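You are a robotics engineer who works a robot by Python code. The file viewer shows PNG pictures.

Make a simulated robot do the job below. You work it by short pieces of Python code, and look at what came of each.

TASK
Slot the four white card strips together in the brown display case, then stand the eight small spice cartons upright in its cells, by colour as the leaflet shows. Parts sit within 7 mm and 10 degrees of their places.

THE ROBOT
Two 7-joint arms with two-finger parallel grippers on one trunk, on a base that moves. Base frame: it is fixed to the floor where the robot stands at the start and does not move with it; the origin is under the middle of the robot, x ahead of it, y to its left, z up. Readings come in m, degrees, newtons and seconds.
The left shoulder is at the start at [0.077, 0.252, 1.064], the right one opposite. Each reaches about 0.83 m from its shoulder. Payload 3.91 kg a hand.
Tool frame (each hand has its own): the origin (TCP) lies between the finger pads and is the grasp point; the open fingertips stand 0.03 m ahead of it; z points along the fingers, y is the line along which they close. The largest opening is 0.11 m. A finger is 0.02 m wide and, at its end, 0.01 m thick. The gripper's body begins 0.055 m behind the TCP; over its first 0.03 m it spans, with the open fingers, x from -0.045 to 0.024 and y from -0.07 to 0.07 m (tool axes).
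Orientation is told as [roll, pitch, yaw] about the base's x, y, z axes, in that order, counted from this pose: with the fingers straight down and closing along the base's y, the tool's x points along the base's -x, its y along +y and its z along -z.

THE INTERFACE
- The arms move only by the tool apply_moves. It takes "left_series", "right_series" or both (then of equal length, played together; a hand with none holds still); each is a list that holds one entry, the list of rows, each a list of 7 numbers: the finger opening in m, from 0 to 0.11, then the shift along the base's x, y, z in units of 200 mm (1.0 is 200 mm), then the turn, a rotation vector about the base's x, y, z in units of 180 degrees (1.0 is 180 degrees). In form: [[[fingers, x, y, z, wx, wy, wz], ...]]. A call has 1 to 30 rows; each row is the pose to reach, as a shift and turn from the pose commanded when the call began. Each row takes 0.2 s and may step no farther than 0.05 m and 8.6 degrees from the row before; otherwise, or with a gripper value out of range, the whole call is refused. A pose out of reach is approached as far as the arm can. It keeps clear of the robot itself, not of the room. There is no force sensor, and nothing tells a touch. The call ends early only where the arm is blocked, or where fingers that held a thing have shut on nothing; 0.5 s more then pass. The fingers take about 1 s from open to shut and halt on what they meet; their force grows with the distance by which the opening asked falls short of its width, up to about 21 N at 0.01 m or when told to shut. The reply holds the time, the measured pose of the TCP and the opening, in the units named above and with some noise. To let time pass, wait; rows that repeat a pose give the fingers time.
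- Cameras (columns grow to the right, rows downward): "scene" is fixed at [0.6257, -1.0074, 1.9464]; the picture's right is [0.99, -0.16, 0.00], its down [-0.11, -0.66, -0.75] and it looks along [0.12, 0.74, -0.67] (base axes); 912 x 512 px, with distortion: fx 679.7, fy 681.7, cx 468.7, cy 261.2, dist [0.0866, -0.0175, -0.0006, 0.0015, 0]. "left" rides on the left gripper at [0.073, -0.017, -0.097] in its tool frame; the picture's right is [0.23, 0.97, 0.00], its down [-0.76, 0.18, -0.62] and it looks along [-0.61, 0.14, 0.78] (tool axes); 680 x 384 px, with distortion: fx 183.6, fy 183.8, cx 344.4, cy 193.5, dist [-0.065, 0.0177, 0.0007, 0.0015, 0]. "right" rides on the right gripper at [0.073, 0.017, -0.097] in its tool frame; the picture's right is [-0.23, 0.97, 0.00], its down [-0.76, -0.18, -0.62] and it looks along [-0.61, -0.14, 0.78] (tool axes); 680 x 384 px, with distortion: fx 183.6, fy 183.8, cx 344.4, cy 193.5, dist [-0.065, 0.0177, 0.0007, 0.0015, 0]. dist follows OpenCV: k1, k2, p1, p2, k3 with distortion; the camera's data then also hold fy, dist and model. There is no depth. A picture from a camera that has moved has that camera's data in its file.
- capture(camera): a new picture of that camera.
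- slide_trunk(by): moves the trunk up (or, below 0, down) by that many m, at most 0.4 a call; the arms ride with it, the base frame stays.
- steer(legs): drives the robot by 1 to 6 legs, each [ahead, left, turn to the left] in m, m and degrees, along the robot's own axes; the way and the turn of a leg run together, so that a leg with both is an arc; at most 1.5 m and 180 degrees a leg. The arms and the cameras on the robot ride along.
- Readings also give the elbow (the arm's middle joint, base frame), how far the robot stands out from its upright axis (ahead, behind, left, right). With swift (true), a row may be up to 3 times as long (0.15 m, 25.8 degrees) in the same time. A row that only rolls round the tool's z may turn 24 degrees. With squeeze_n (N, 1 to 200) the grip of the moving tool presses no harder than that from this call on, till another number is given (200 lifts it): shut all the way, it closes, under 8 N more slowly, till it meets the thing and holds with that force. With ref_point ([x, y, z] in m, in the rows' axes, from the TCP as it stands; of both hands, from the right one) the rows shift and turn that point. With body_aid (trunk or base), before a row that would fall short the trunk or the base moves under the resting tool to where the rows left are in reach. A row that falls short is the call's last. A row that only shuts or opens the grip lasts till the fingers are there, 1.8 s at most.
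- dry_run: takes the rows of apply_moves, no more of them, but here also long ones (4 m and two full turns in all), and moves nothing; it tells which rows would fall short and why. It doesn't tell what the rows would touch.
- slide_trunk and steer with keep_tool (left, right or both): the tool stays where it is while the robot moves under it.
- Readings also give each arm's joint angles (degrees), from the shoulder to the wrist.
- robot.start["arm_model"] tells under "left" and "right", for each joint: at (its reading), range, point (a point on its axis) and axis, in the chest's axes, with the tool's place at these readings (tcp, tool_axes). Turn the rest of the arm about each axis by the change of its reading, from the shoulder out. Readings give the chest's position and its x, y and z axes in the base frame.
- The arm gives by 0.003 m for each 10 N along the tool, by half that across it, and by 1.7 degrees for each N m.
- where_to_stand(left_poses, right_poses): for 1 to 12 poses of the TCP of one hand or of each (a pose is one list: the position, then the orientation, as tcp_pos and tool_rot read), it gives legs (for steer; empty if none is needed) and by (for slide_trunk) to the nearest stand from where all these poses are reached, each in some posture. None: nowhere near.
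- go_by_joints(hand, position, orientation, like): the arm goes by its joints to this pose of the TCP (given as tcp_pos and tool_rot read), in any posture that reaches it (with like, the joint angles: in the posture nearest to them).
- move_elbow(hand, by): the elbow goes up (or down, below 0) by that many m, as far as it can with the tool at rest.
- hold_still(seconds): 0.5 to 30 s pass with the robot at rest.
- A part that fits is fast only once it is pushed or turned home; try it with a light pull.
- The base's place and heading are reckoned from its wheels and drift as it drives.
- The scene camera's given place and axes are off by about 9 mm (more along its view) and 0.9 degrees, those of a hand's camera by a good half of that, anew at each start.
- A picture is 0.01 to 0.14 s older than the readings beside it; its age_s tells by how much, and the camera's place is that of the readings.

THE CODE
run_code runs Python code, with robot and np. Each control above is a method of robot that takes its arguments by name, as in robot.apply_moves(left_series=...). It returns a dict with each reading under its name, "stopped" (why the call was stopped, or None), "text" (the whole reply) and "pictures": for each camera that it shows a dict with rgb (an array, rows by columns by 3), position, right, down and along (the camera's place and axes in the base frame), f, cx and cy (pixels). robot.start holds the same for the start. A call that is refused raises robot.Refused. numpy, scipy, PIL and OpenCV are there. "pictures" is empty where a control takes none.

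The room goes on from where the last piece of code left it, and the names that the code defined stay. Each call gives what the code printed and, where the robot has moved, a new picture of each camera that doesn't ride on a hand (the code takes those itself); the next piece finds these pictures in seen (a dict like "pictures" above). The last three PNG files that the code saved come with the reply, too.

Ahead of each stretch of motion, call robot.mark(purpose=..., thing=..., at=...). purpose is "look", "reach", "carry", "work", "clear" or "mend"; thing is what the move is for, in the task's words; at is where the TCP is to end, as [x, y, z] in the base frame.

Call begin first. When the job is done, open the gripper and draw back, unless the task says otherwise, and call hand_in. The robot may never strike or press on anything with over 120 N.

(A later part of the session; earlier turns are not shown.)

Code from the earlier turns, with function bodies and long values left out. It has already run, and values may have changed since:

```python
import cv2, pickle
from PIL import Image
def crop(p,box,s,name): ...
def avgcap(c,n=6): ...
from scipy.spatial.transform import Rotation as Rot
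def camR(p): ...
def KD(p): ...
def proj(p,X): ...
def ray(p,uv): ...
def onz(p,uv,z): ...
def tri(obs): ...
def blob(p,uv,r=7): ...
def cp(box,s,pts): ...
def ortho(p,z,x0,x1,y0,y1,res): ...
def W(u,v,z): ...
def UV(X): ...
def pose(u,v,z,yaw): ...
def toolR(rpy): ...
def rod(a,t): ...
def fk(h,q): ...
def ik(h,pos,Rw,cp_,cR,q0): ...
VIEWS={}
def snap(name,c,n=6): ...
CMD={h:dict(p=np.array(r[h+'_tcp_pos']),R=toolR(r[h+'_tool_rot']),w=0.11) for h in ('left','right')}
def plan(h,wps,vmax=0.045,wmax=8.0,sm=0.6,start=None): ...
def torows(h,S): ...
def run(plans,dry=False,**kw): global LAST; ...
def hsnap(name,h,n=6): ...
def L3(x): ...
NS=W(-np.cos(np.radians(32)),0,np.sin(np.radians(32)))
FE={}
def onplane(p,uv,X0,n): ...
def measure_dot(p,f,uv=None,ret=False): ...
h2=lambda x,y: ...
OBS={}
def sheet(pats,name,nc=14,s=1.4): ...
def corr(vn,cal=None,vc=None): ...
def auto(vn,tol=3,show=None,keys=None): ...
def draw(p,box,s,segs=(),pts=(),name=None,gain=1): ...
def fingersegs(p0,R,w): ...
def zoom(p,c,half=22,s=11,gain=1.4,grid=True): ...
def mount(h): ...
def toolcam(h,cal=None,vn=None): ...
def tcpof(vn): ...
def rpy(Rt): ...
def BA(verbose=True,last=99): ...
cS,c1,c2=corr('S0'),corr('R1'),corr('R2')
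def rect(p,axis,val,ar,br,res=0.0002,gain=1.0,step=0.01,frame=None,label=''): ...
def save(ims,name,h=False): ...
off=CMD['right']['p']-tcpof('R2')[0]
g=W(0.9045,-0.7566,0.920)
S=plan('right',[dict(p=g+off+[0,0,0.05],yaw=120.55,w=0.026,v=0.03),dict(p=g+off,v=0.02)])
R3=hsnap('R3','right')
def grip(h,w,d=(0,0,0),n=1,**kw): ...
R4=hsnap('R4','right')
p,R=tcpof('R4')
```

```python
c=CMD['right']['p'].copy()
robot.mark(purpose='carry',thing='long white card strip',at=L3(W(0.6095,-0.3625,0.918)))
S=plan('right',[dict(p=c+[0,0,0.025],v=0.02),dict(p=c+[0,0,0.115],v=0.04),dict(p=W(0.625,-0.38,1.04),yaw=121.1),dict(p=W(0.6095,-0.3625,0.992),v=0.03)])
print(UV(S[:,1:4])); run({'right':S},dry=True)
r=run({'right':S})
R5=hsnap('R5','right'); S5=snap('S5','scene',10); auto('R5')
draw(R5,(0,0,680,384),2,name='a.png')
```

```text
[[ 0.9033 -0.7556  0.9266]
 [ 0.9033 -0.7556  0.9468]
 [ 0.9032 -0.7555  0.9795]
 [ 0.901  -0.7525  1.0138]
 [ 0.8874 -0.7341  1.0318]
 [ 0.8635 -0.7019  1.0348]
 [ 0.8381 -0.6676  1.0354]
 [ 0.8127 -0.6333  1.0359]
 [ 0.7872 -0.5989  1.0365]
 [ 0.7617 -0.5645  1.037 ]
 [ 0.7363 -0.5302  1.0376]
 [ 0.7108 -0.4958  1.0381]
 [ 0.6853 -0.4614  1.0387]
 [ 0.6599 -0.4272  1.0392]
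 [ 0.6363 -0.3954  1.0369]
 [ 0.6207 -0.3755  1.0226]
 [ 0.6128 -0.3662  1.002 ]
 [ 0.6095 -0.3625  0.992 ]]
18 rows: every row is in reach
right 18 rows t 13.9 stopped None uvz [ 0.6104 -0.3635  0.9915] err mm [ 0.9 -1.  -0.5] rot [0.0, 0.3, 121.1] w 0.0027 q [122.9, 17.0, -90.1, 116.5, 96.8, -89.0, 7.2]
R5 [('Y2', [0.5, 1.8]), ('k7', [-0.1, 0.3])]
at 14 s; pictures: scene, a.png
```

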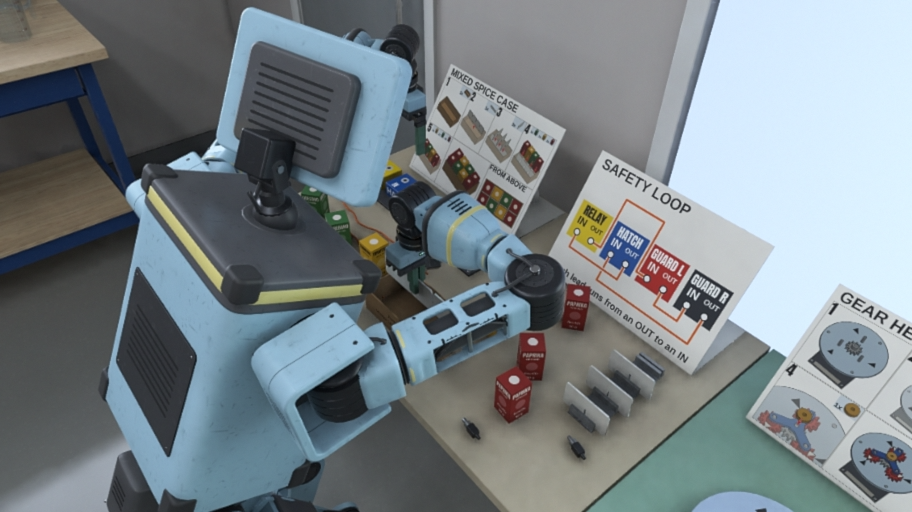

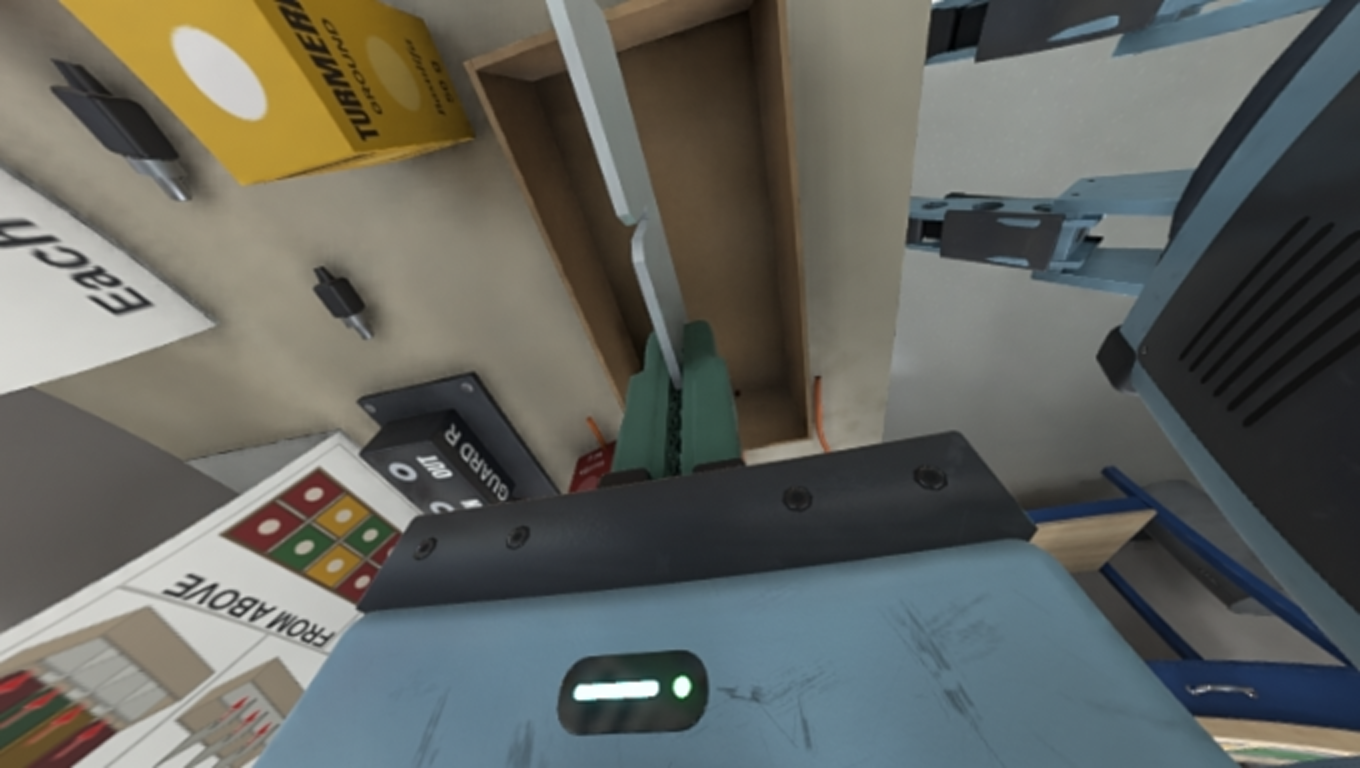

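```python
def fuse(p):
    if 'fused' in p: return
    t,R=mount(p['cam']); p['position']=(p['position']+p['tcp']+p['Rt']@t)/2; p['fused']=1
    p['right'],p['down'],p['along']=(camR(p)*0.6+0.4*R@p['Rt'].T)
for v in ['R1','L1','R2','R3','R4','R5']: fuse(VIEWS[v])
_hs=hsnap
def hsnap(name,h,n=6):
    p=_hs(name,h,n); fuse(p); return p
cS=corr('S0')
for i,d in enumerate(cp((400,55),6,[(528,797),(583,835),(637,872),(693,912),(495,868),(549,906),(602,945),(658,985)])):
    FE['l%d'%i]=dict(X=onplane(cS,d,FE['s0']['X']+W(0.0,0,0),NS)[0],n=NS,r=0.0058)
    m=measure_dot(cS,FE['l%d'%i]); OBS['S0','l%d'%i]=m['uv']; print(m['ok'],m['ev'])
pats=[]
for v in ['R0','R0b','L1','R1','R5']: pats+=auto(v,4,keys=['l%d'%i for i in range(8)])
BA(True,6)
p,R=tcpof('R5'); print(UV(p),rpy(R))
p,R=tcpof('R4'); print(UV(p),rpy(R))
save([rect(corr(c),'z',0.923,(-0.49,-0.23),(0.545,0.68),0.00025,1.2) for c in ('R5','R1')],'b.png')
save([rect(toolcam('right',vn=v),'v',0.0015,(-0.01,0.12),(-0.015,0.065),0.000125,1.2,frame=1)[::-1] for v in ('R4','R5')],'c.png')
```

```text
True [0.0058 0.006 ]
True [0.0055 0.0059]
True [0.0057 0.0061]
True [0.0056 0.0058]
True [0.0055 0.0058]
True [0.0056 0.0059]
True [0.0054 0.0058]
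True [0.0058 0.0059]
R0 [('l0', [0.1, 0.7]), ('l1', [0.3, 0.5]), ('l2', [0.1, 0.4]), ('l3', [0.2, 0.4]), ('l4', [0.1, 0.4]), ('l5', [0.2, 0.2]), ('l6', [0.2, 0.2]), ('l7', [0.3, 0.1])]
R0b [('l0', [-0.0, 0.5]), ('l1', [0.2, 0.3]), ('l2', [-0.0, 0.3]), ('l3', [0.1, 0.3]), ('l4', [0.0, 0.2]), ('l5', [0.2, 0.1]), ('l6', [0.1, 0.2]), ('l7', [0.3, 0.1])]
L1 [('l0', [-0.6, -0.0]), ('l1', [-0.2, 0.0]), ('l2', [-0.5, -0.2]), ('l3', [-0.4, 0.0]), ('l4', [-0.3, 0.0]), ('l5', [0.1, 0.0]), ('l6', [0.0, 0.1])]
R1 [('l0', [0.9, -0.0]), ('l1', [1.0, -0.2]), ('l2', [0.7, -0.2]), ('l4', [0.6, -0.1]), ('l5', [0.8, -0.3]), ('l6', [0.7, -0.1])]
R5 [('l0', [-0.4, 0.3]), ('l1', [0.1, 0.4]), ('l2', [0.1, 0.1]), ('l3', [0.1, 0.3]), ('l5', [0.3, 0.1]), ('l6', [0.1, 0.2]), ('l7', [0.5, 0.3])]
scene [ -2.4   4.2  -8.1   2.6 -20.8  15.1] +- [1.5 1.4 1.4 0.8 1.  0.7]
left [-2.6 -0.1 11.1  0.4  7.9  3.5] +- [0.2 0.5 0.8 1.3 0.9 1. ]
right [  2.3  -1.3  -4.9 -11.5   1.3 -10.2] +- [0.2 0.5 0.8 1.  0.8 0.9]
pre [  7.6  -0.1 -10.9] +- [0.5 0.8 1. ]
tip [ 9.7  0.9 29.9] +- [0.1 0.2 0.7]
tips rms 0.24650845737551638
L1 23 rms 0.04 max 0.15 R1 [-0.  -0.   0.5  0.  -0.1 -0.8]
R1 17 rms 0.04 max 0.12 R4 [-0.1  0.2  0.1  0.4 -0.3  0.7]
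R2 6 rms 0.02 max 0.04 s6 [ 0.1  0.1 -0.3 -0.3 -0.6 -1.2]
R3 1 rms 0.02 max 0.03 s7 [-0.   0.3  0.7  0.7 -0.4  0.3]
R4 1 rms 0.02 max 0.03 s7 [ 0.2 -0.4 -0.5 -0.6  0.2 -0.5]
R5 9 rms 0.03 max 0.07 k7 [-0.3 -0.2  0.2  0.6 -0.1  0.8]
G1 [0.6312 0.0896 0.9501] [0.6 0.6 0.9]
G2 [ 0.6169 -0.0411  0.95  ] [0.5 0.5 0.9]
R1 [ 0.7208 -0.1916  0.9501] [0.4 0.4 0.9]
R2 [ 0.6171 -0.6538  0.95  ] [0.4 0.4 0.9]
R3 [ 0.7088 -0.6085  0.95  ] [0.3 0.4 0.9]
R4 [ 0.8795 -0.5697  0.95  ] [0.3 0.4 0.9]
Y1 [ 0.6353 -0.1672  0.95  ] [0.4 0.4 0.9]
Y2 [ 0.7283 -0.4805  0.95  ] [0.3 0.3 0.9]
k0 [0.8636 0.1556 0.9084] [0.6 0.7 0.9]
k7 [ 0.8661 -0.2684  0.9084] [0.3 0.4 0.9]
s0 [ 1.0098 -0.4397  0.9647] [0.4 0.5 0.9]
s7 [ 1.0127 -0.7814  0.9635] [0.6 0.7 1.1]
[ 0.6105 -0.3631  0.9922] [ -0.0564   0.2394 121.1051]
[ 0.9035 -0.7565  0.9175] [  0.3642   0.1215 120.5831]
at 14 s; pictures: b.png, c.png
```

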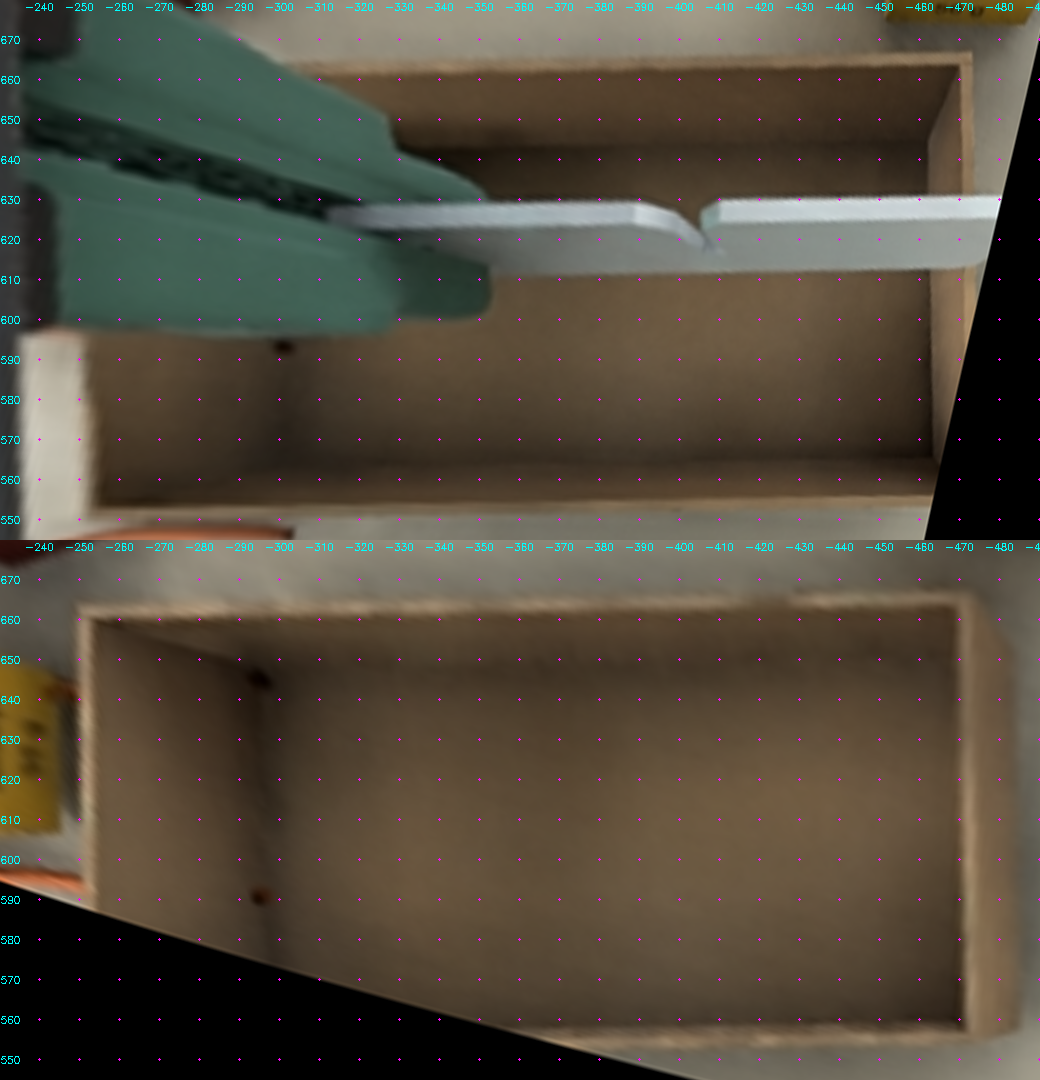

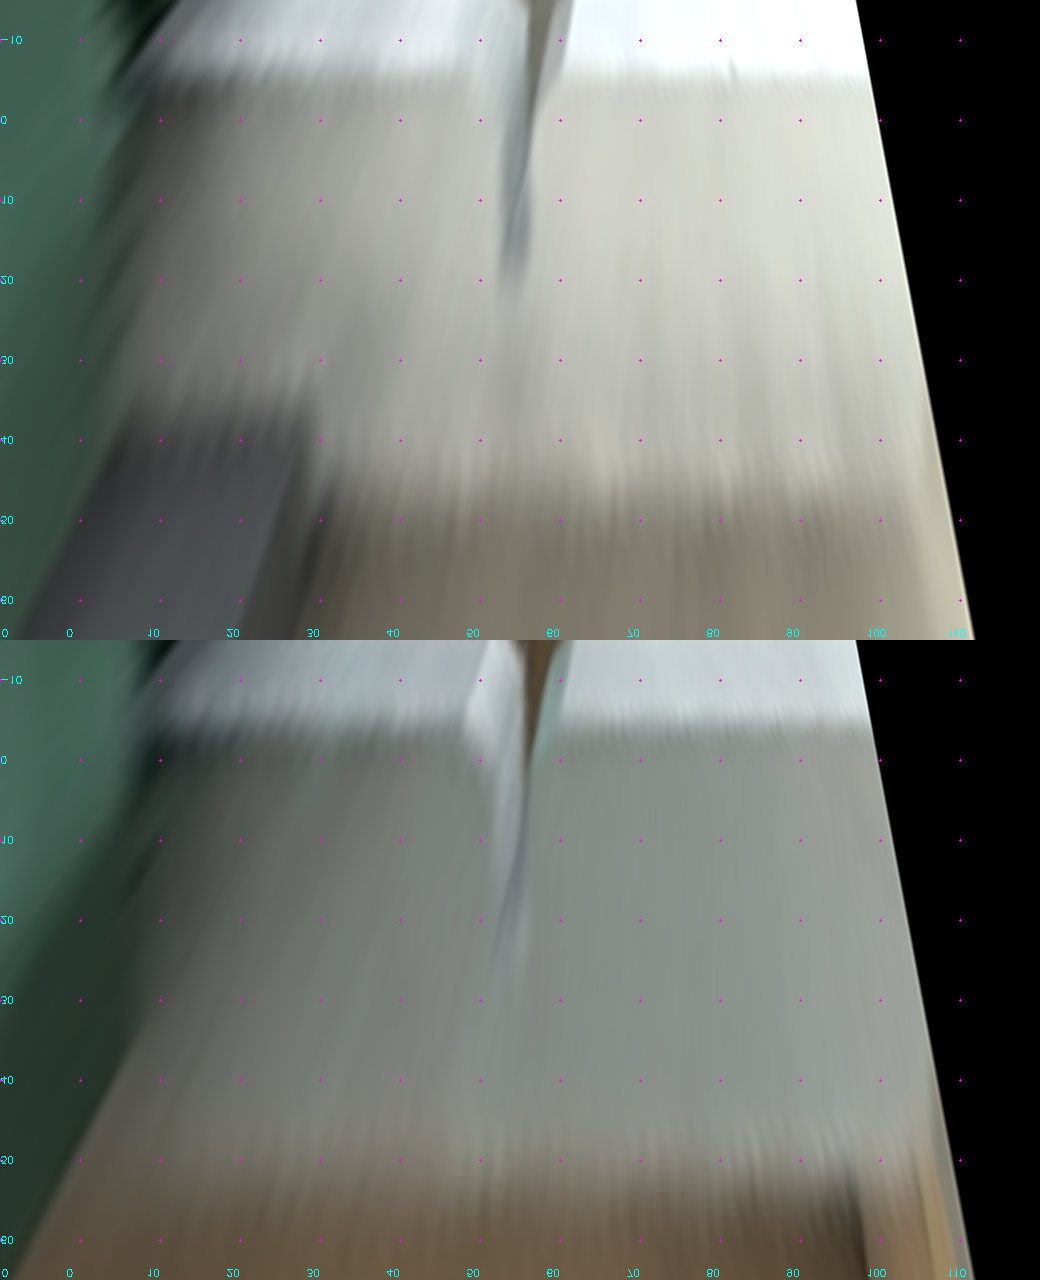

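```python
def goal(h,vn,pos,yaw):
    """commanded pose that brings the true tool to pos/upright yaw, from the view's measured pose"""
    p,R=tcpof(vn); V=VIEWS[vn]
    return V['cmdp']+(pos-p), toolR([0,0,yaw])@R.T@V['cmdR']
gp,gR=goal('right','R5',W(0.6085,-0.3635,0.9172),31.1+90)
S=plan('right',[dict(p=gp+[0,0,0.066],R=gR,v=0.008),dict(p=gp+[0,0,0.05],v=0.008),dict(p=gp+[0,0,0.006],v=0.015),dict(p=gp,v=0.004)])
r=run({'right':S})
R6=hsnap('R6','right'); auto('R6',4); BA(False,1)
p,R=tcpof('R6'); print(UV(p),rpy(R))
draw(R6,(0,0,680,384),2,name='a.png')
save([rect(corr(c),'z',0.923,(-0.49,-0.30),(0.545,0.68),0.00015,1.2) for c in ('R6',)],'b.png')
save([rect(toolcam('right',vn=v),'z',-0.0055,(-0.015,0.015),(-0.01,0.11),0.000125,1.2,frame=1) for v in ('R4','R5','R6')],'c.png',True)
```

```text
right 10 rows t 16.1 stopped None uvz [ 0.6067 -0.3633  0.9166] err mm [-0.8 -0.3 -0.4] rot [0.1, -0.1, 121.2] w 0.0027 q [115.5, 16.8, -96.5, 117.2, 86.6, -84.2, 8.3]
R6 [('k7', [0.9, -0.4]), ('l0', [1.2, -0.7]), ('l1', [1.5, -0.7]), ('l2', [1.8, -0.8]), ('l3', [2.2, -0.8]), ('l5', [1.1, -0.5]), ('l6', [1.2, -0.5]), ('l7', [1.5, -0.5])]
scene [ -2.4   4.   -8.5   2.7 -20.7  15.1] +- [1.5 1.4 1.3 0.8 1.  0.7]
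left [-2.6 -0.1 11.   0.2  8.   3.5] +- [0.2 0.5 0.8 1.3 0.9 1. ]
right [  2.3  -1.3  -5.1 -11.4   1.7 -10.3] +- [0.2 0.5 0.8 0.9 0.8 0.9]
pre [  7.5  -0.3 -10.6] +- [0.5 0.8 1. ]
tip [ 9.8  0.9 29.9] +- [0.1 0.2 0.7]
tips rms 0.25530104592716313
R6 8 rms 0.02 max 0.05 k7 [ 0.1 -0.1  0.2  0.8 -0.5 -1.1]
[ 0.6067 -0.3637  0.917 ] [  0.0476  -0.0731 121.1443]
at 16 s; pictures: scene, a.png, b.png, c.png
```

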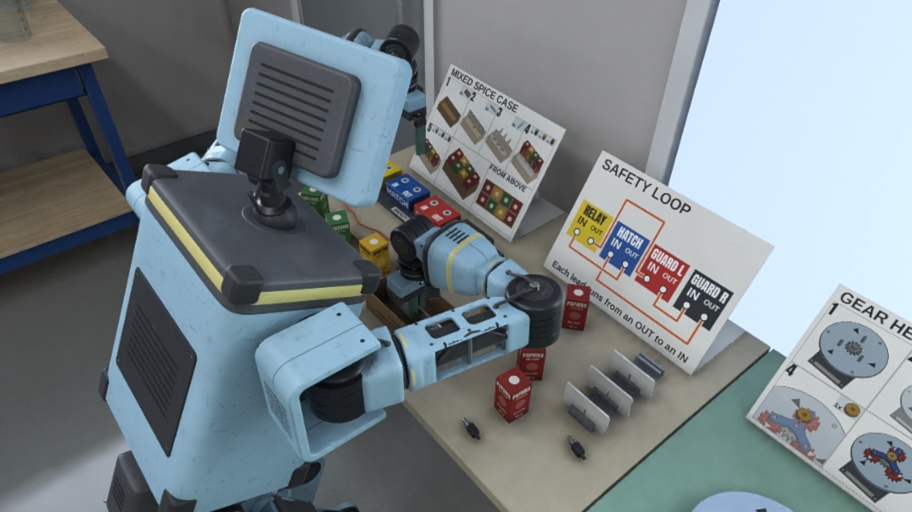

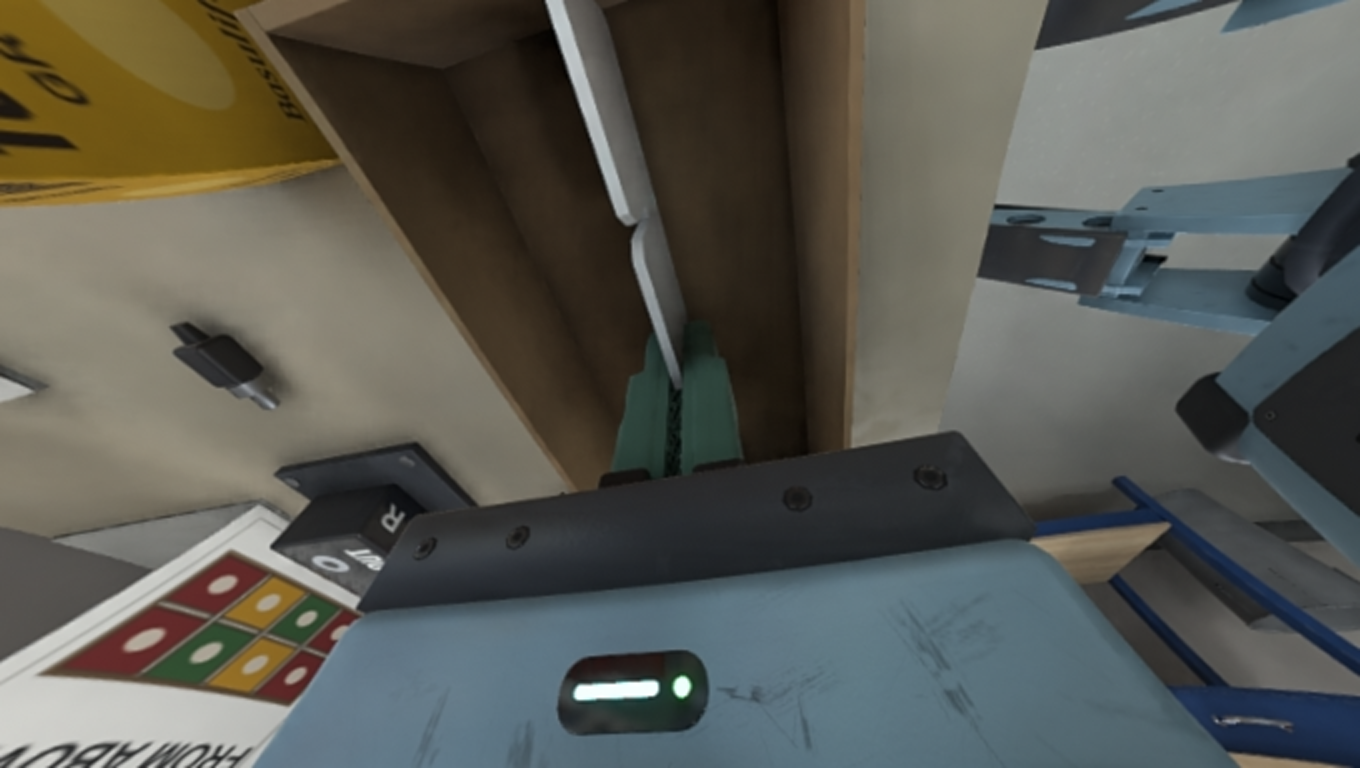

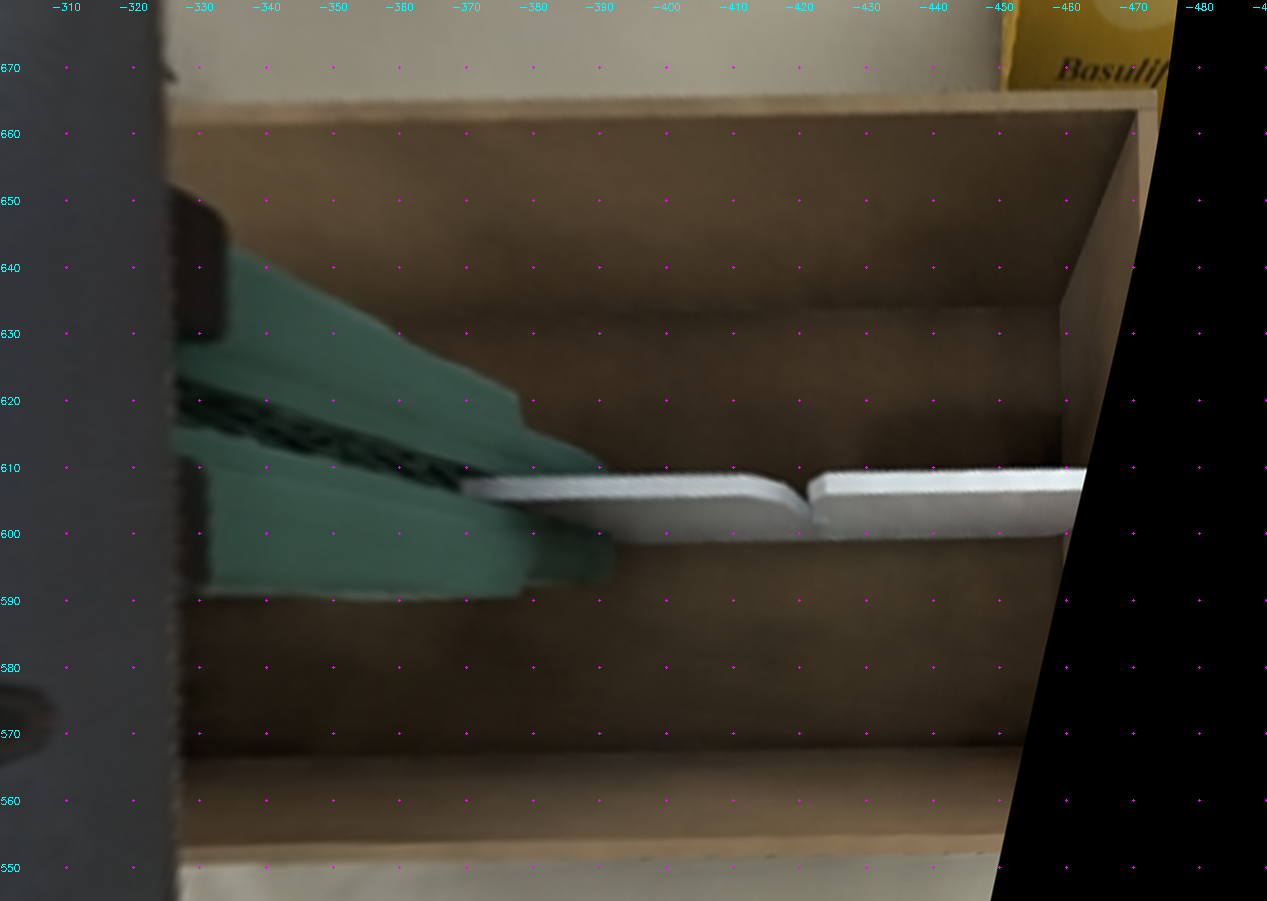

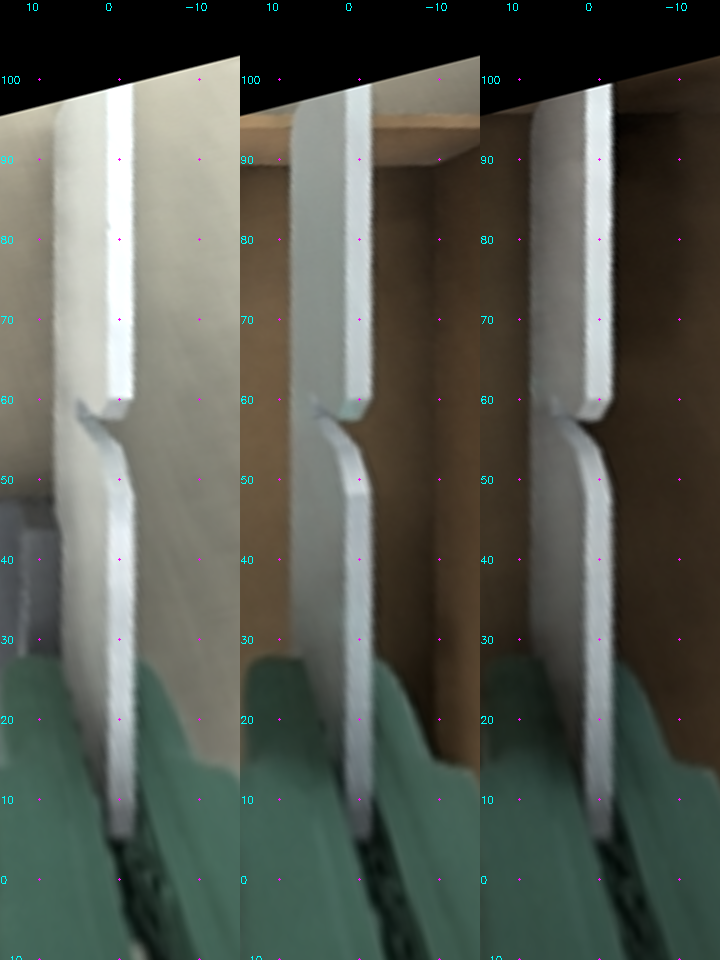

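```python
robot.mark(purpose='clear',thing='long white card strip',at=L3(CMD['right']['p']+[0,0,0.06]))
r=grip('right',0.016,n=2)
R7=hsnap('R7','right'); auto('R7',4)
save([rect(toolcam('right',vn=v),'z',-0.0055,(-0.025,0.025),(-0.04,0.11),0.00015,1.2,frame=1) for v in ('R6','R7')],'c.png',True)
c2=corr('R2'); c3=corr('R3')
save([rect(c,'z',0.923,(-0.82,-0.695),(0.70,0.85),0.00018) for c in (c2,c3)],'b.png',True)
```

```text
right 2 rows t 17.1 stopped None uvz [ 0.6063 -0.3633  0.9152] err mm [-1.2 -0.4 -1.8] rot [0.1, 0.0, 121.2] w 0.0154 q [115.4, 16.8, -96.6, 117.2, 86.5, -84.2, 8.3]
R7 [('k7', [0.5, 0.0]), ('l0', [0.3, -0.1]), ('l1', [0.4, -0.1]), ('l2', [0.6, -0.3]), ('l3', [0.8, -0.4]), ('l5', [0.4, -0.1]), ('l6', [0.5, -0.1]), ('l7', [0.6, -0.3])]
at 17 s; pictures: scene, c.png, b.png
```

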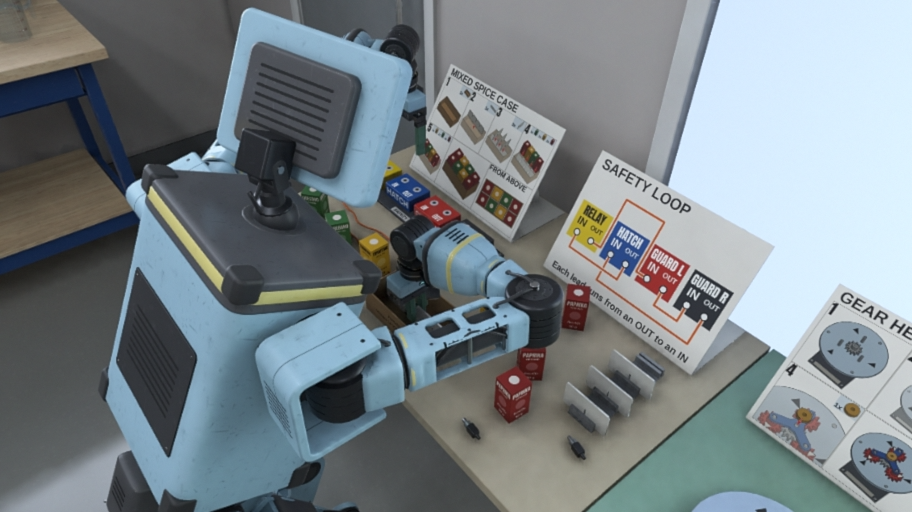

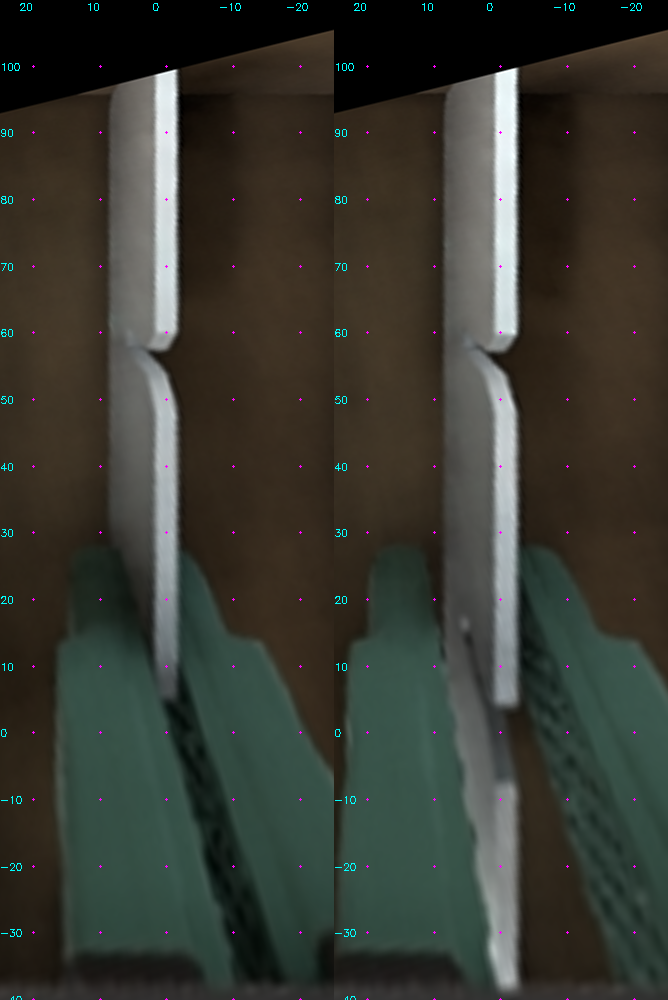

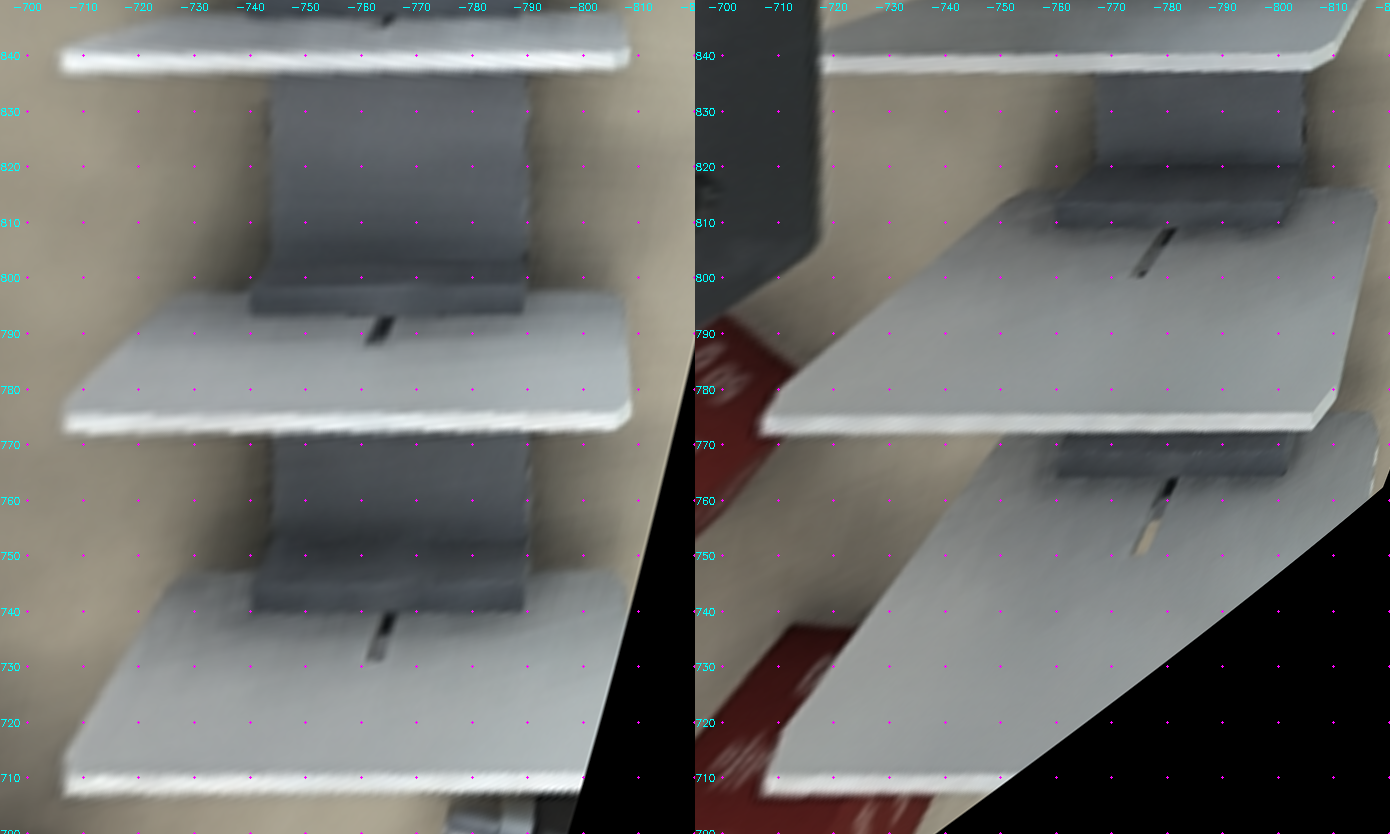

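```python
chk=snap('tmp','right'); d=np.abs(chk['rgbf']-R7['rgbf']).mean(2)[:240,260:380]; print('change',d.max(),d.mean())
assert d.max()<25
OFF=W(0,0.0008,0.0008)
def Rcmd(yaw,du=0,dv=0): return Rot.from_rotvec(W(du,dv,0),degrees=True).as_matrix()@toolR([0,0,yaw])
def to_short(u):
    c=CMD['right']['p'].copy(); g=W(u,-0.7378,0.919)
    robot.mark(purpose='reach',thing='short white card strip',at=L3(g))
    S=plan('right',[dict(p=c+[0,0,0.035],w=0.026,v=0.025),dict(p=np.r_[c[:2],1.02],v=0.04),dict(p=np.r_[(g+OFF)[:2],1.02],R=Rcmd(120.5,-0.2)),dict(p=g+OFF+[0,0,0.04],v=0.035),dict(p=g+OFF,v=0.022)])
    return S
S=to_short(0.7090); print(UV(S[:,1:4])); rr=run({'right':S},dry=True)
assert 'every row' in rr['text']
r=run({'right':S})
R8=hsnap('R8','right'); auto('R8',4); BA(False,2)
p,R=tcpof('R8'); print(UV(p),rpy(R))
draw(R8,(0,0,680,384),2,name='a.png')
save([rect(toolcam('right',vn=v),'z',p[2]-0.923,(-0.025,0.025),(-0.04,0.09),0.00015,1.1,frame=1) for v in ('R8',)],'c.png',True)
```

```text
change 8.9444475 2.1760669
[[ 0.6075 -0.3629  0.9269]
 [ 0.6076 -0.3629  0.9507]
 [ 0.6078 -0.3638  0.9846]
 [ 0.611  -0.3758  1.0124]
 [ 0.6205 -0.4106  1.0197]
 [ 0.6319 -0.4529  1.02  ]
 [ 0.6435 -0.4955  1.02  ]
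 [ 0.6551 -0.5382  1.02  ]
 [ 0.6666 -0.5808  1.02  ]
 [ 0.6782 -0.6234  1.02  ]
 [ 0.6898 -0.6661  1.02  ]
 [ 0.7008 -0.7069  1.0185]
 [ 0.7077 -0.7322  1.0046]
 [ 0.709  -0.7369  0.9751]
 [ 0.709  -0.737   0.948 ]
 [ 0.709  -0.737   0.9285]
 [ 0.709  -0.737   0.9198]]
17 rows: every row is in reach
right 17 rows t 20.9 stopped None uvz [ 0.7094 -0.7383  0.9182] err mm [ 0.4 -1.3 -1.6] rot [0.1, 0.1, 120.8] w 0.0248 q [112.4, 68.0, -92.6, 105.6, 87.2, -85.1, -54.2]
R8 [('s4', [2.1, -1.6])]
scene [ -2.4   3.8  -8.8   2.8 -20.7  15. ] +- [1.5 1.4 1.3 0.8 1.  0.7]
left [-2.6 -0.  11.   0.1  8.1  3.5] +- [0.2 0.5 0.8 1.3 0.9 1. ]
right [  2.4  -1.2  -5.2 -11.4   2.  -10.2] +- [0.2 0.5 0.8 0.9 0.8 0.8]
pre [  7.4  -0.3 -10.6] +- [0.5 0.8 1. ]
tip [ 9.8  0.9 29.9] +- [0.1 0.2 0.7]
tips rms 0.2646430166235511
R7 8 rms 0.03 max 0.06 k7 [ 0.2 -0.  -0.  -0.4 -0.8  0.1]
R8 1 rms 0.01 max 0.02 s4 [ 0.1 -0.   0.4  1.2 -0.7 -0.4]
[ 0.7091 -0.7389  0.9185] [  0.0833   0.1741 120.7468]
at 21 s; pictures: scene, a.png, c.png
```

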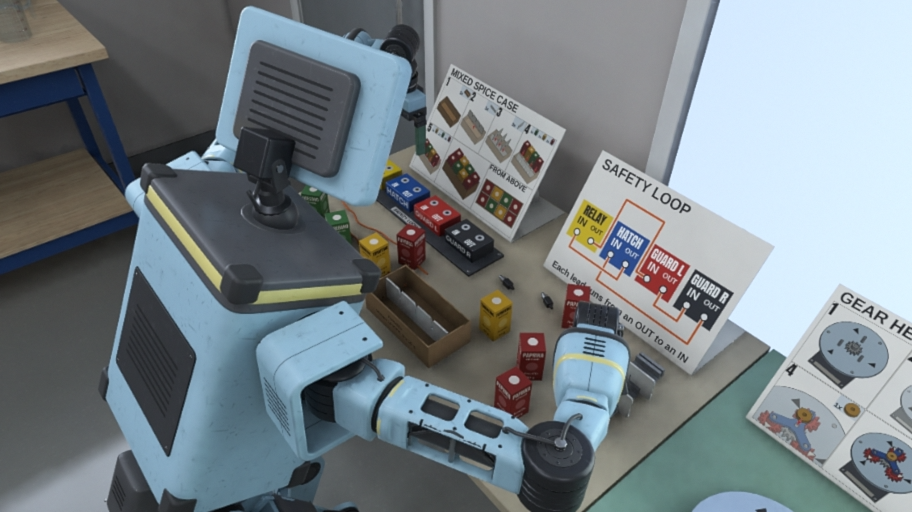

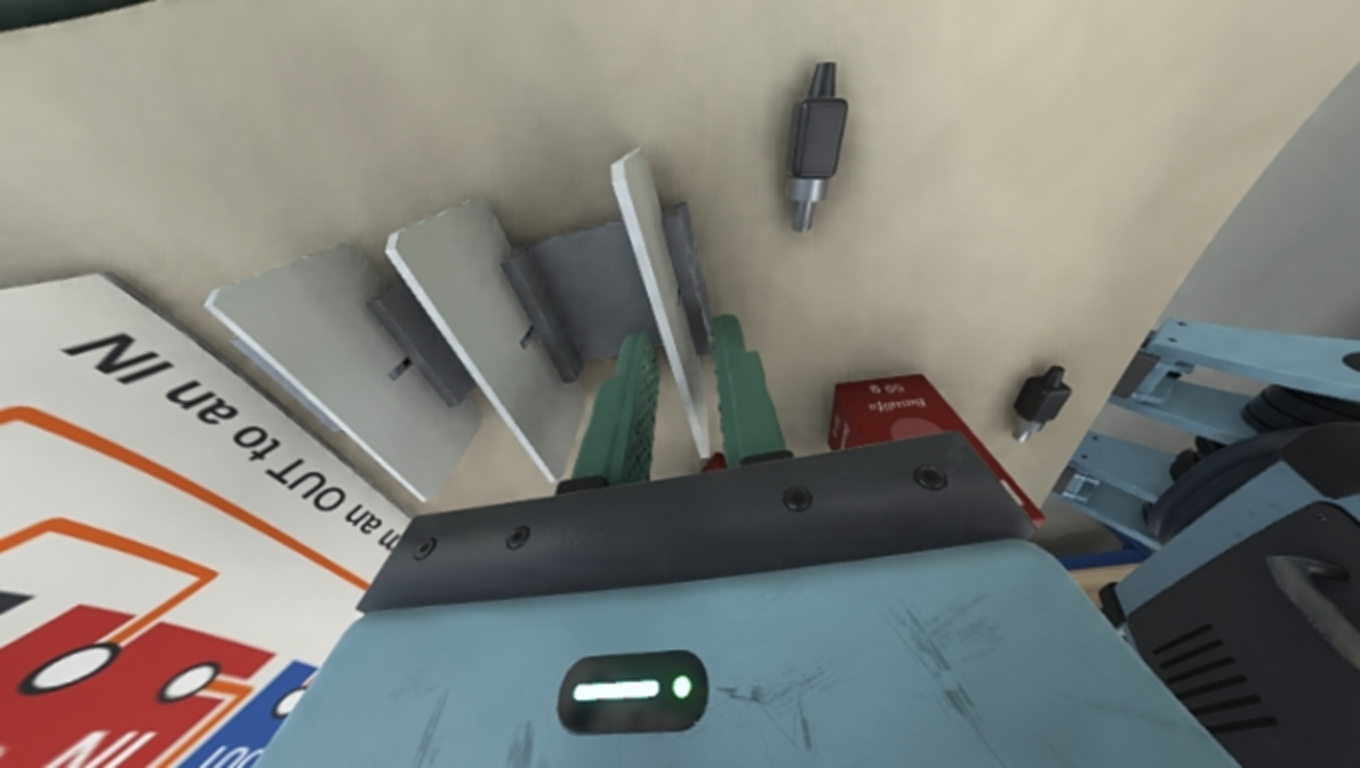

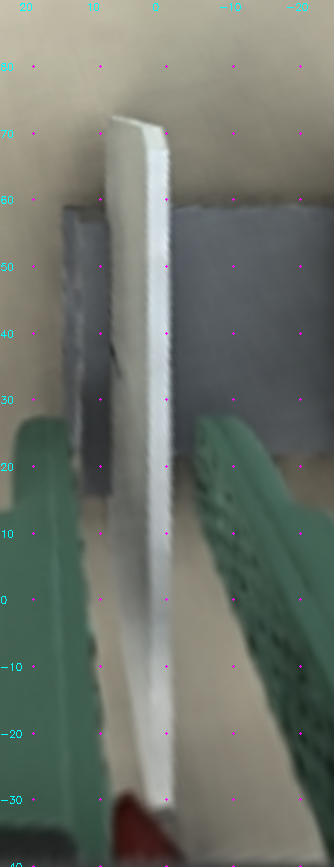

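```python
S8=snap('S8','scene',10)
r=grip('right',0.0,(-0.0007,0,0),n=2)
assert 0.001<r['right_width']<0.005
R9=hsnap('R9','right')
def carry_short(v):
    c=CMD['right']['p'].copy(); g=W(0.625,v,0.9185)
    robot.mark(purpose='carry',thing='short white card strip',at=L3(g))
    S=plan('right',[dict(p=c+[0,0,0.025],v=0.02),dict(p=np.r_[c[:2],1.035],v=0.04),dict(p=np.r_[(g+OFF+W(0.008,-0.02,0))[:2],1.035],R=Rcmd(31.1,0,-0.15)),dict(p=g+OFF+[0,0,0.074],v=0.03)])
    rr=run({'right':S},dry=True); assert 'every row' in rr['text']
    return run({'right':S})
r=carry_short(-0.3621)
R10=hsnap('R10','right'); auto('R10',4); BA(False,1); S10=snap('S10','scene',10)
p,R=tcpof('R10'); print(UV(p),rpy(R))
draw(R10,(0,0,680,384),2,name='a.png')
save([rect(corr('R10'),'z',0.923,(-0.49,-0.23),(0.545,0.68),0.00018,1.2)],'b.png')
save([rect(toolcam('right',vn=v),'z',-0.0045,(-0.025,0.025),(-0.04,0.09),0.00015,1.1,frame=1) for v in ('R8','R9','R10')],'c.png',True)
```

```text
right 2 rows t 21.6 stopped None uvz [ 0.7086 -0.7377  0.9192] err mm [ 0.3 -0.7 -0.6] rot [0.0, 0.2, 120.2] w 0.0027 q [112.4, 68.1, -92.5, 105.9, 87.2, -85.2, -53.4]
18 rows: every row is in reach
right 18 rows t 25.6 stopped None uvz [ 0.6253 -0.3614  0.9948] err mm [ 0.3 -0.1  1.5] rot [-0.2, -0.4, 31.1] w 0.0027 q [125.8, 16.7, -93.3, 113.7, 98.4, -86.1, 94.2]
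R10 [('R1', [2.3, -0.0]), ('R2', [0.1, -0.2]), ('R3', [0.1, 0.2]), ('k2', [3.1, 0.4]), ('k3', [2.3, 0.4]), ('k4', [1.8, 0.4])]
scene [ -2.    3.9  -8.4   2.9 -20.3  15. ] +- [1.4 1.3 1.3 0.8 0.9 0.7]
left [-2.5 -0.1 11.3 -0.1  8.   3.6] +- [0.2 0.5 0.8 1.2 0.9 0.9]
right [  2.4  -1.2  -4.6 -11.9   2.2 -10. ] +- [0.2 0.5 0.8 0.9 0.7 0.8]
pre [  7.   -0.1 -10.6] +- [0.5 0.8 0.9]
tip [ 9.7  0.8 29.9] +- [0.1 0.2 0.7]
tips rms 0.23839998284314246
R10 6 rms 0.04 max 0.06 R3 [ 0.7 -0.2 -0.6 -1.8  0.4 -0.8]
[ 0.6258 -0.3621  0.9937] [-0.2352 -0.2606 31.0383]
at 26 s; pictures: scene, a.png, b.png, c.png
```

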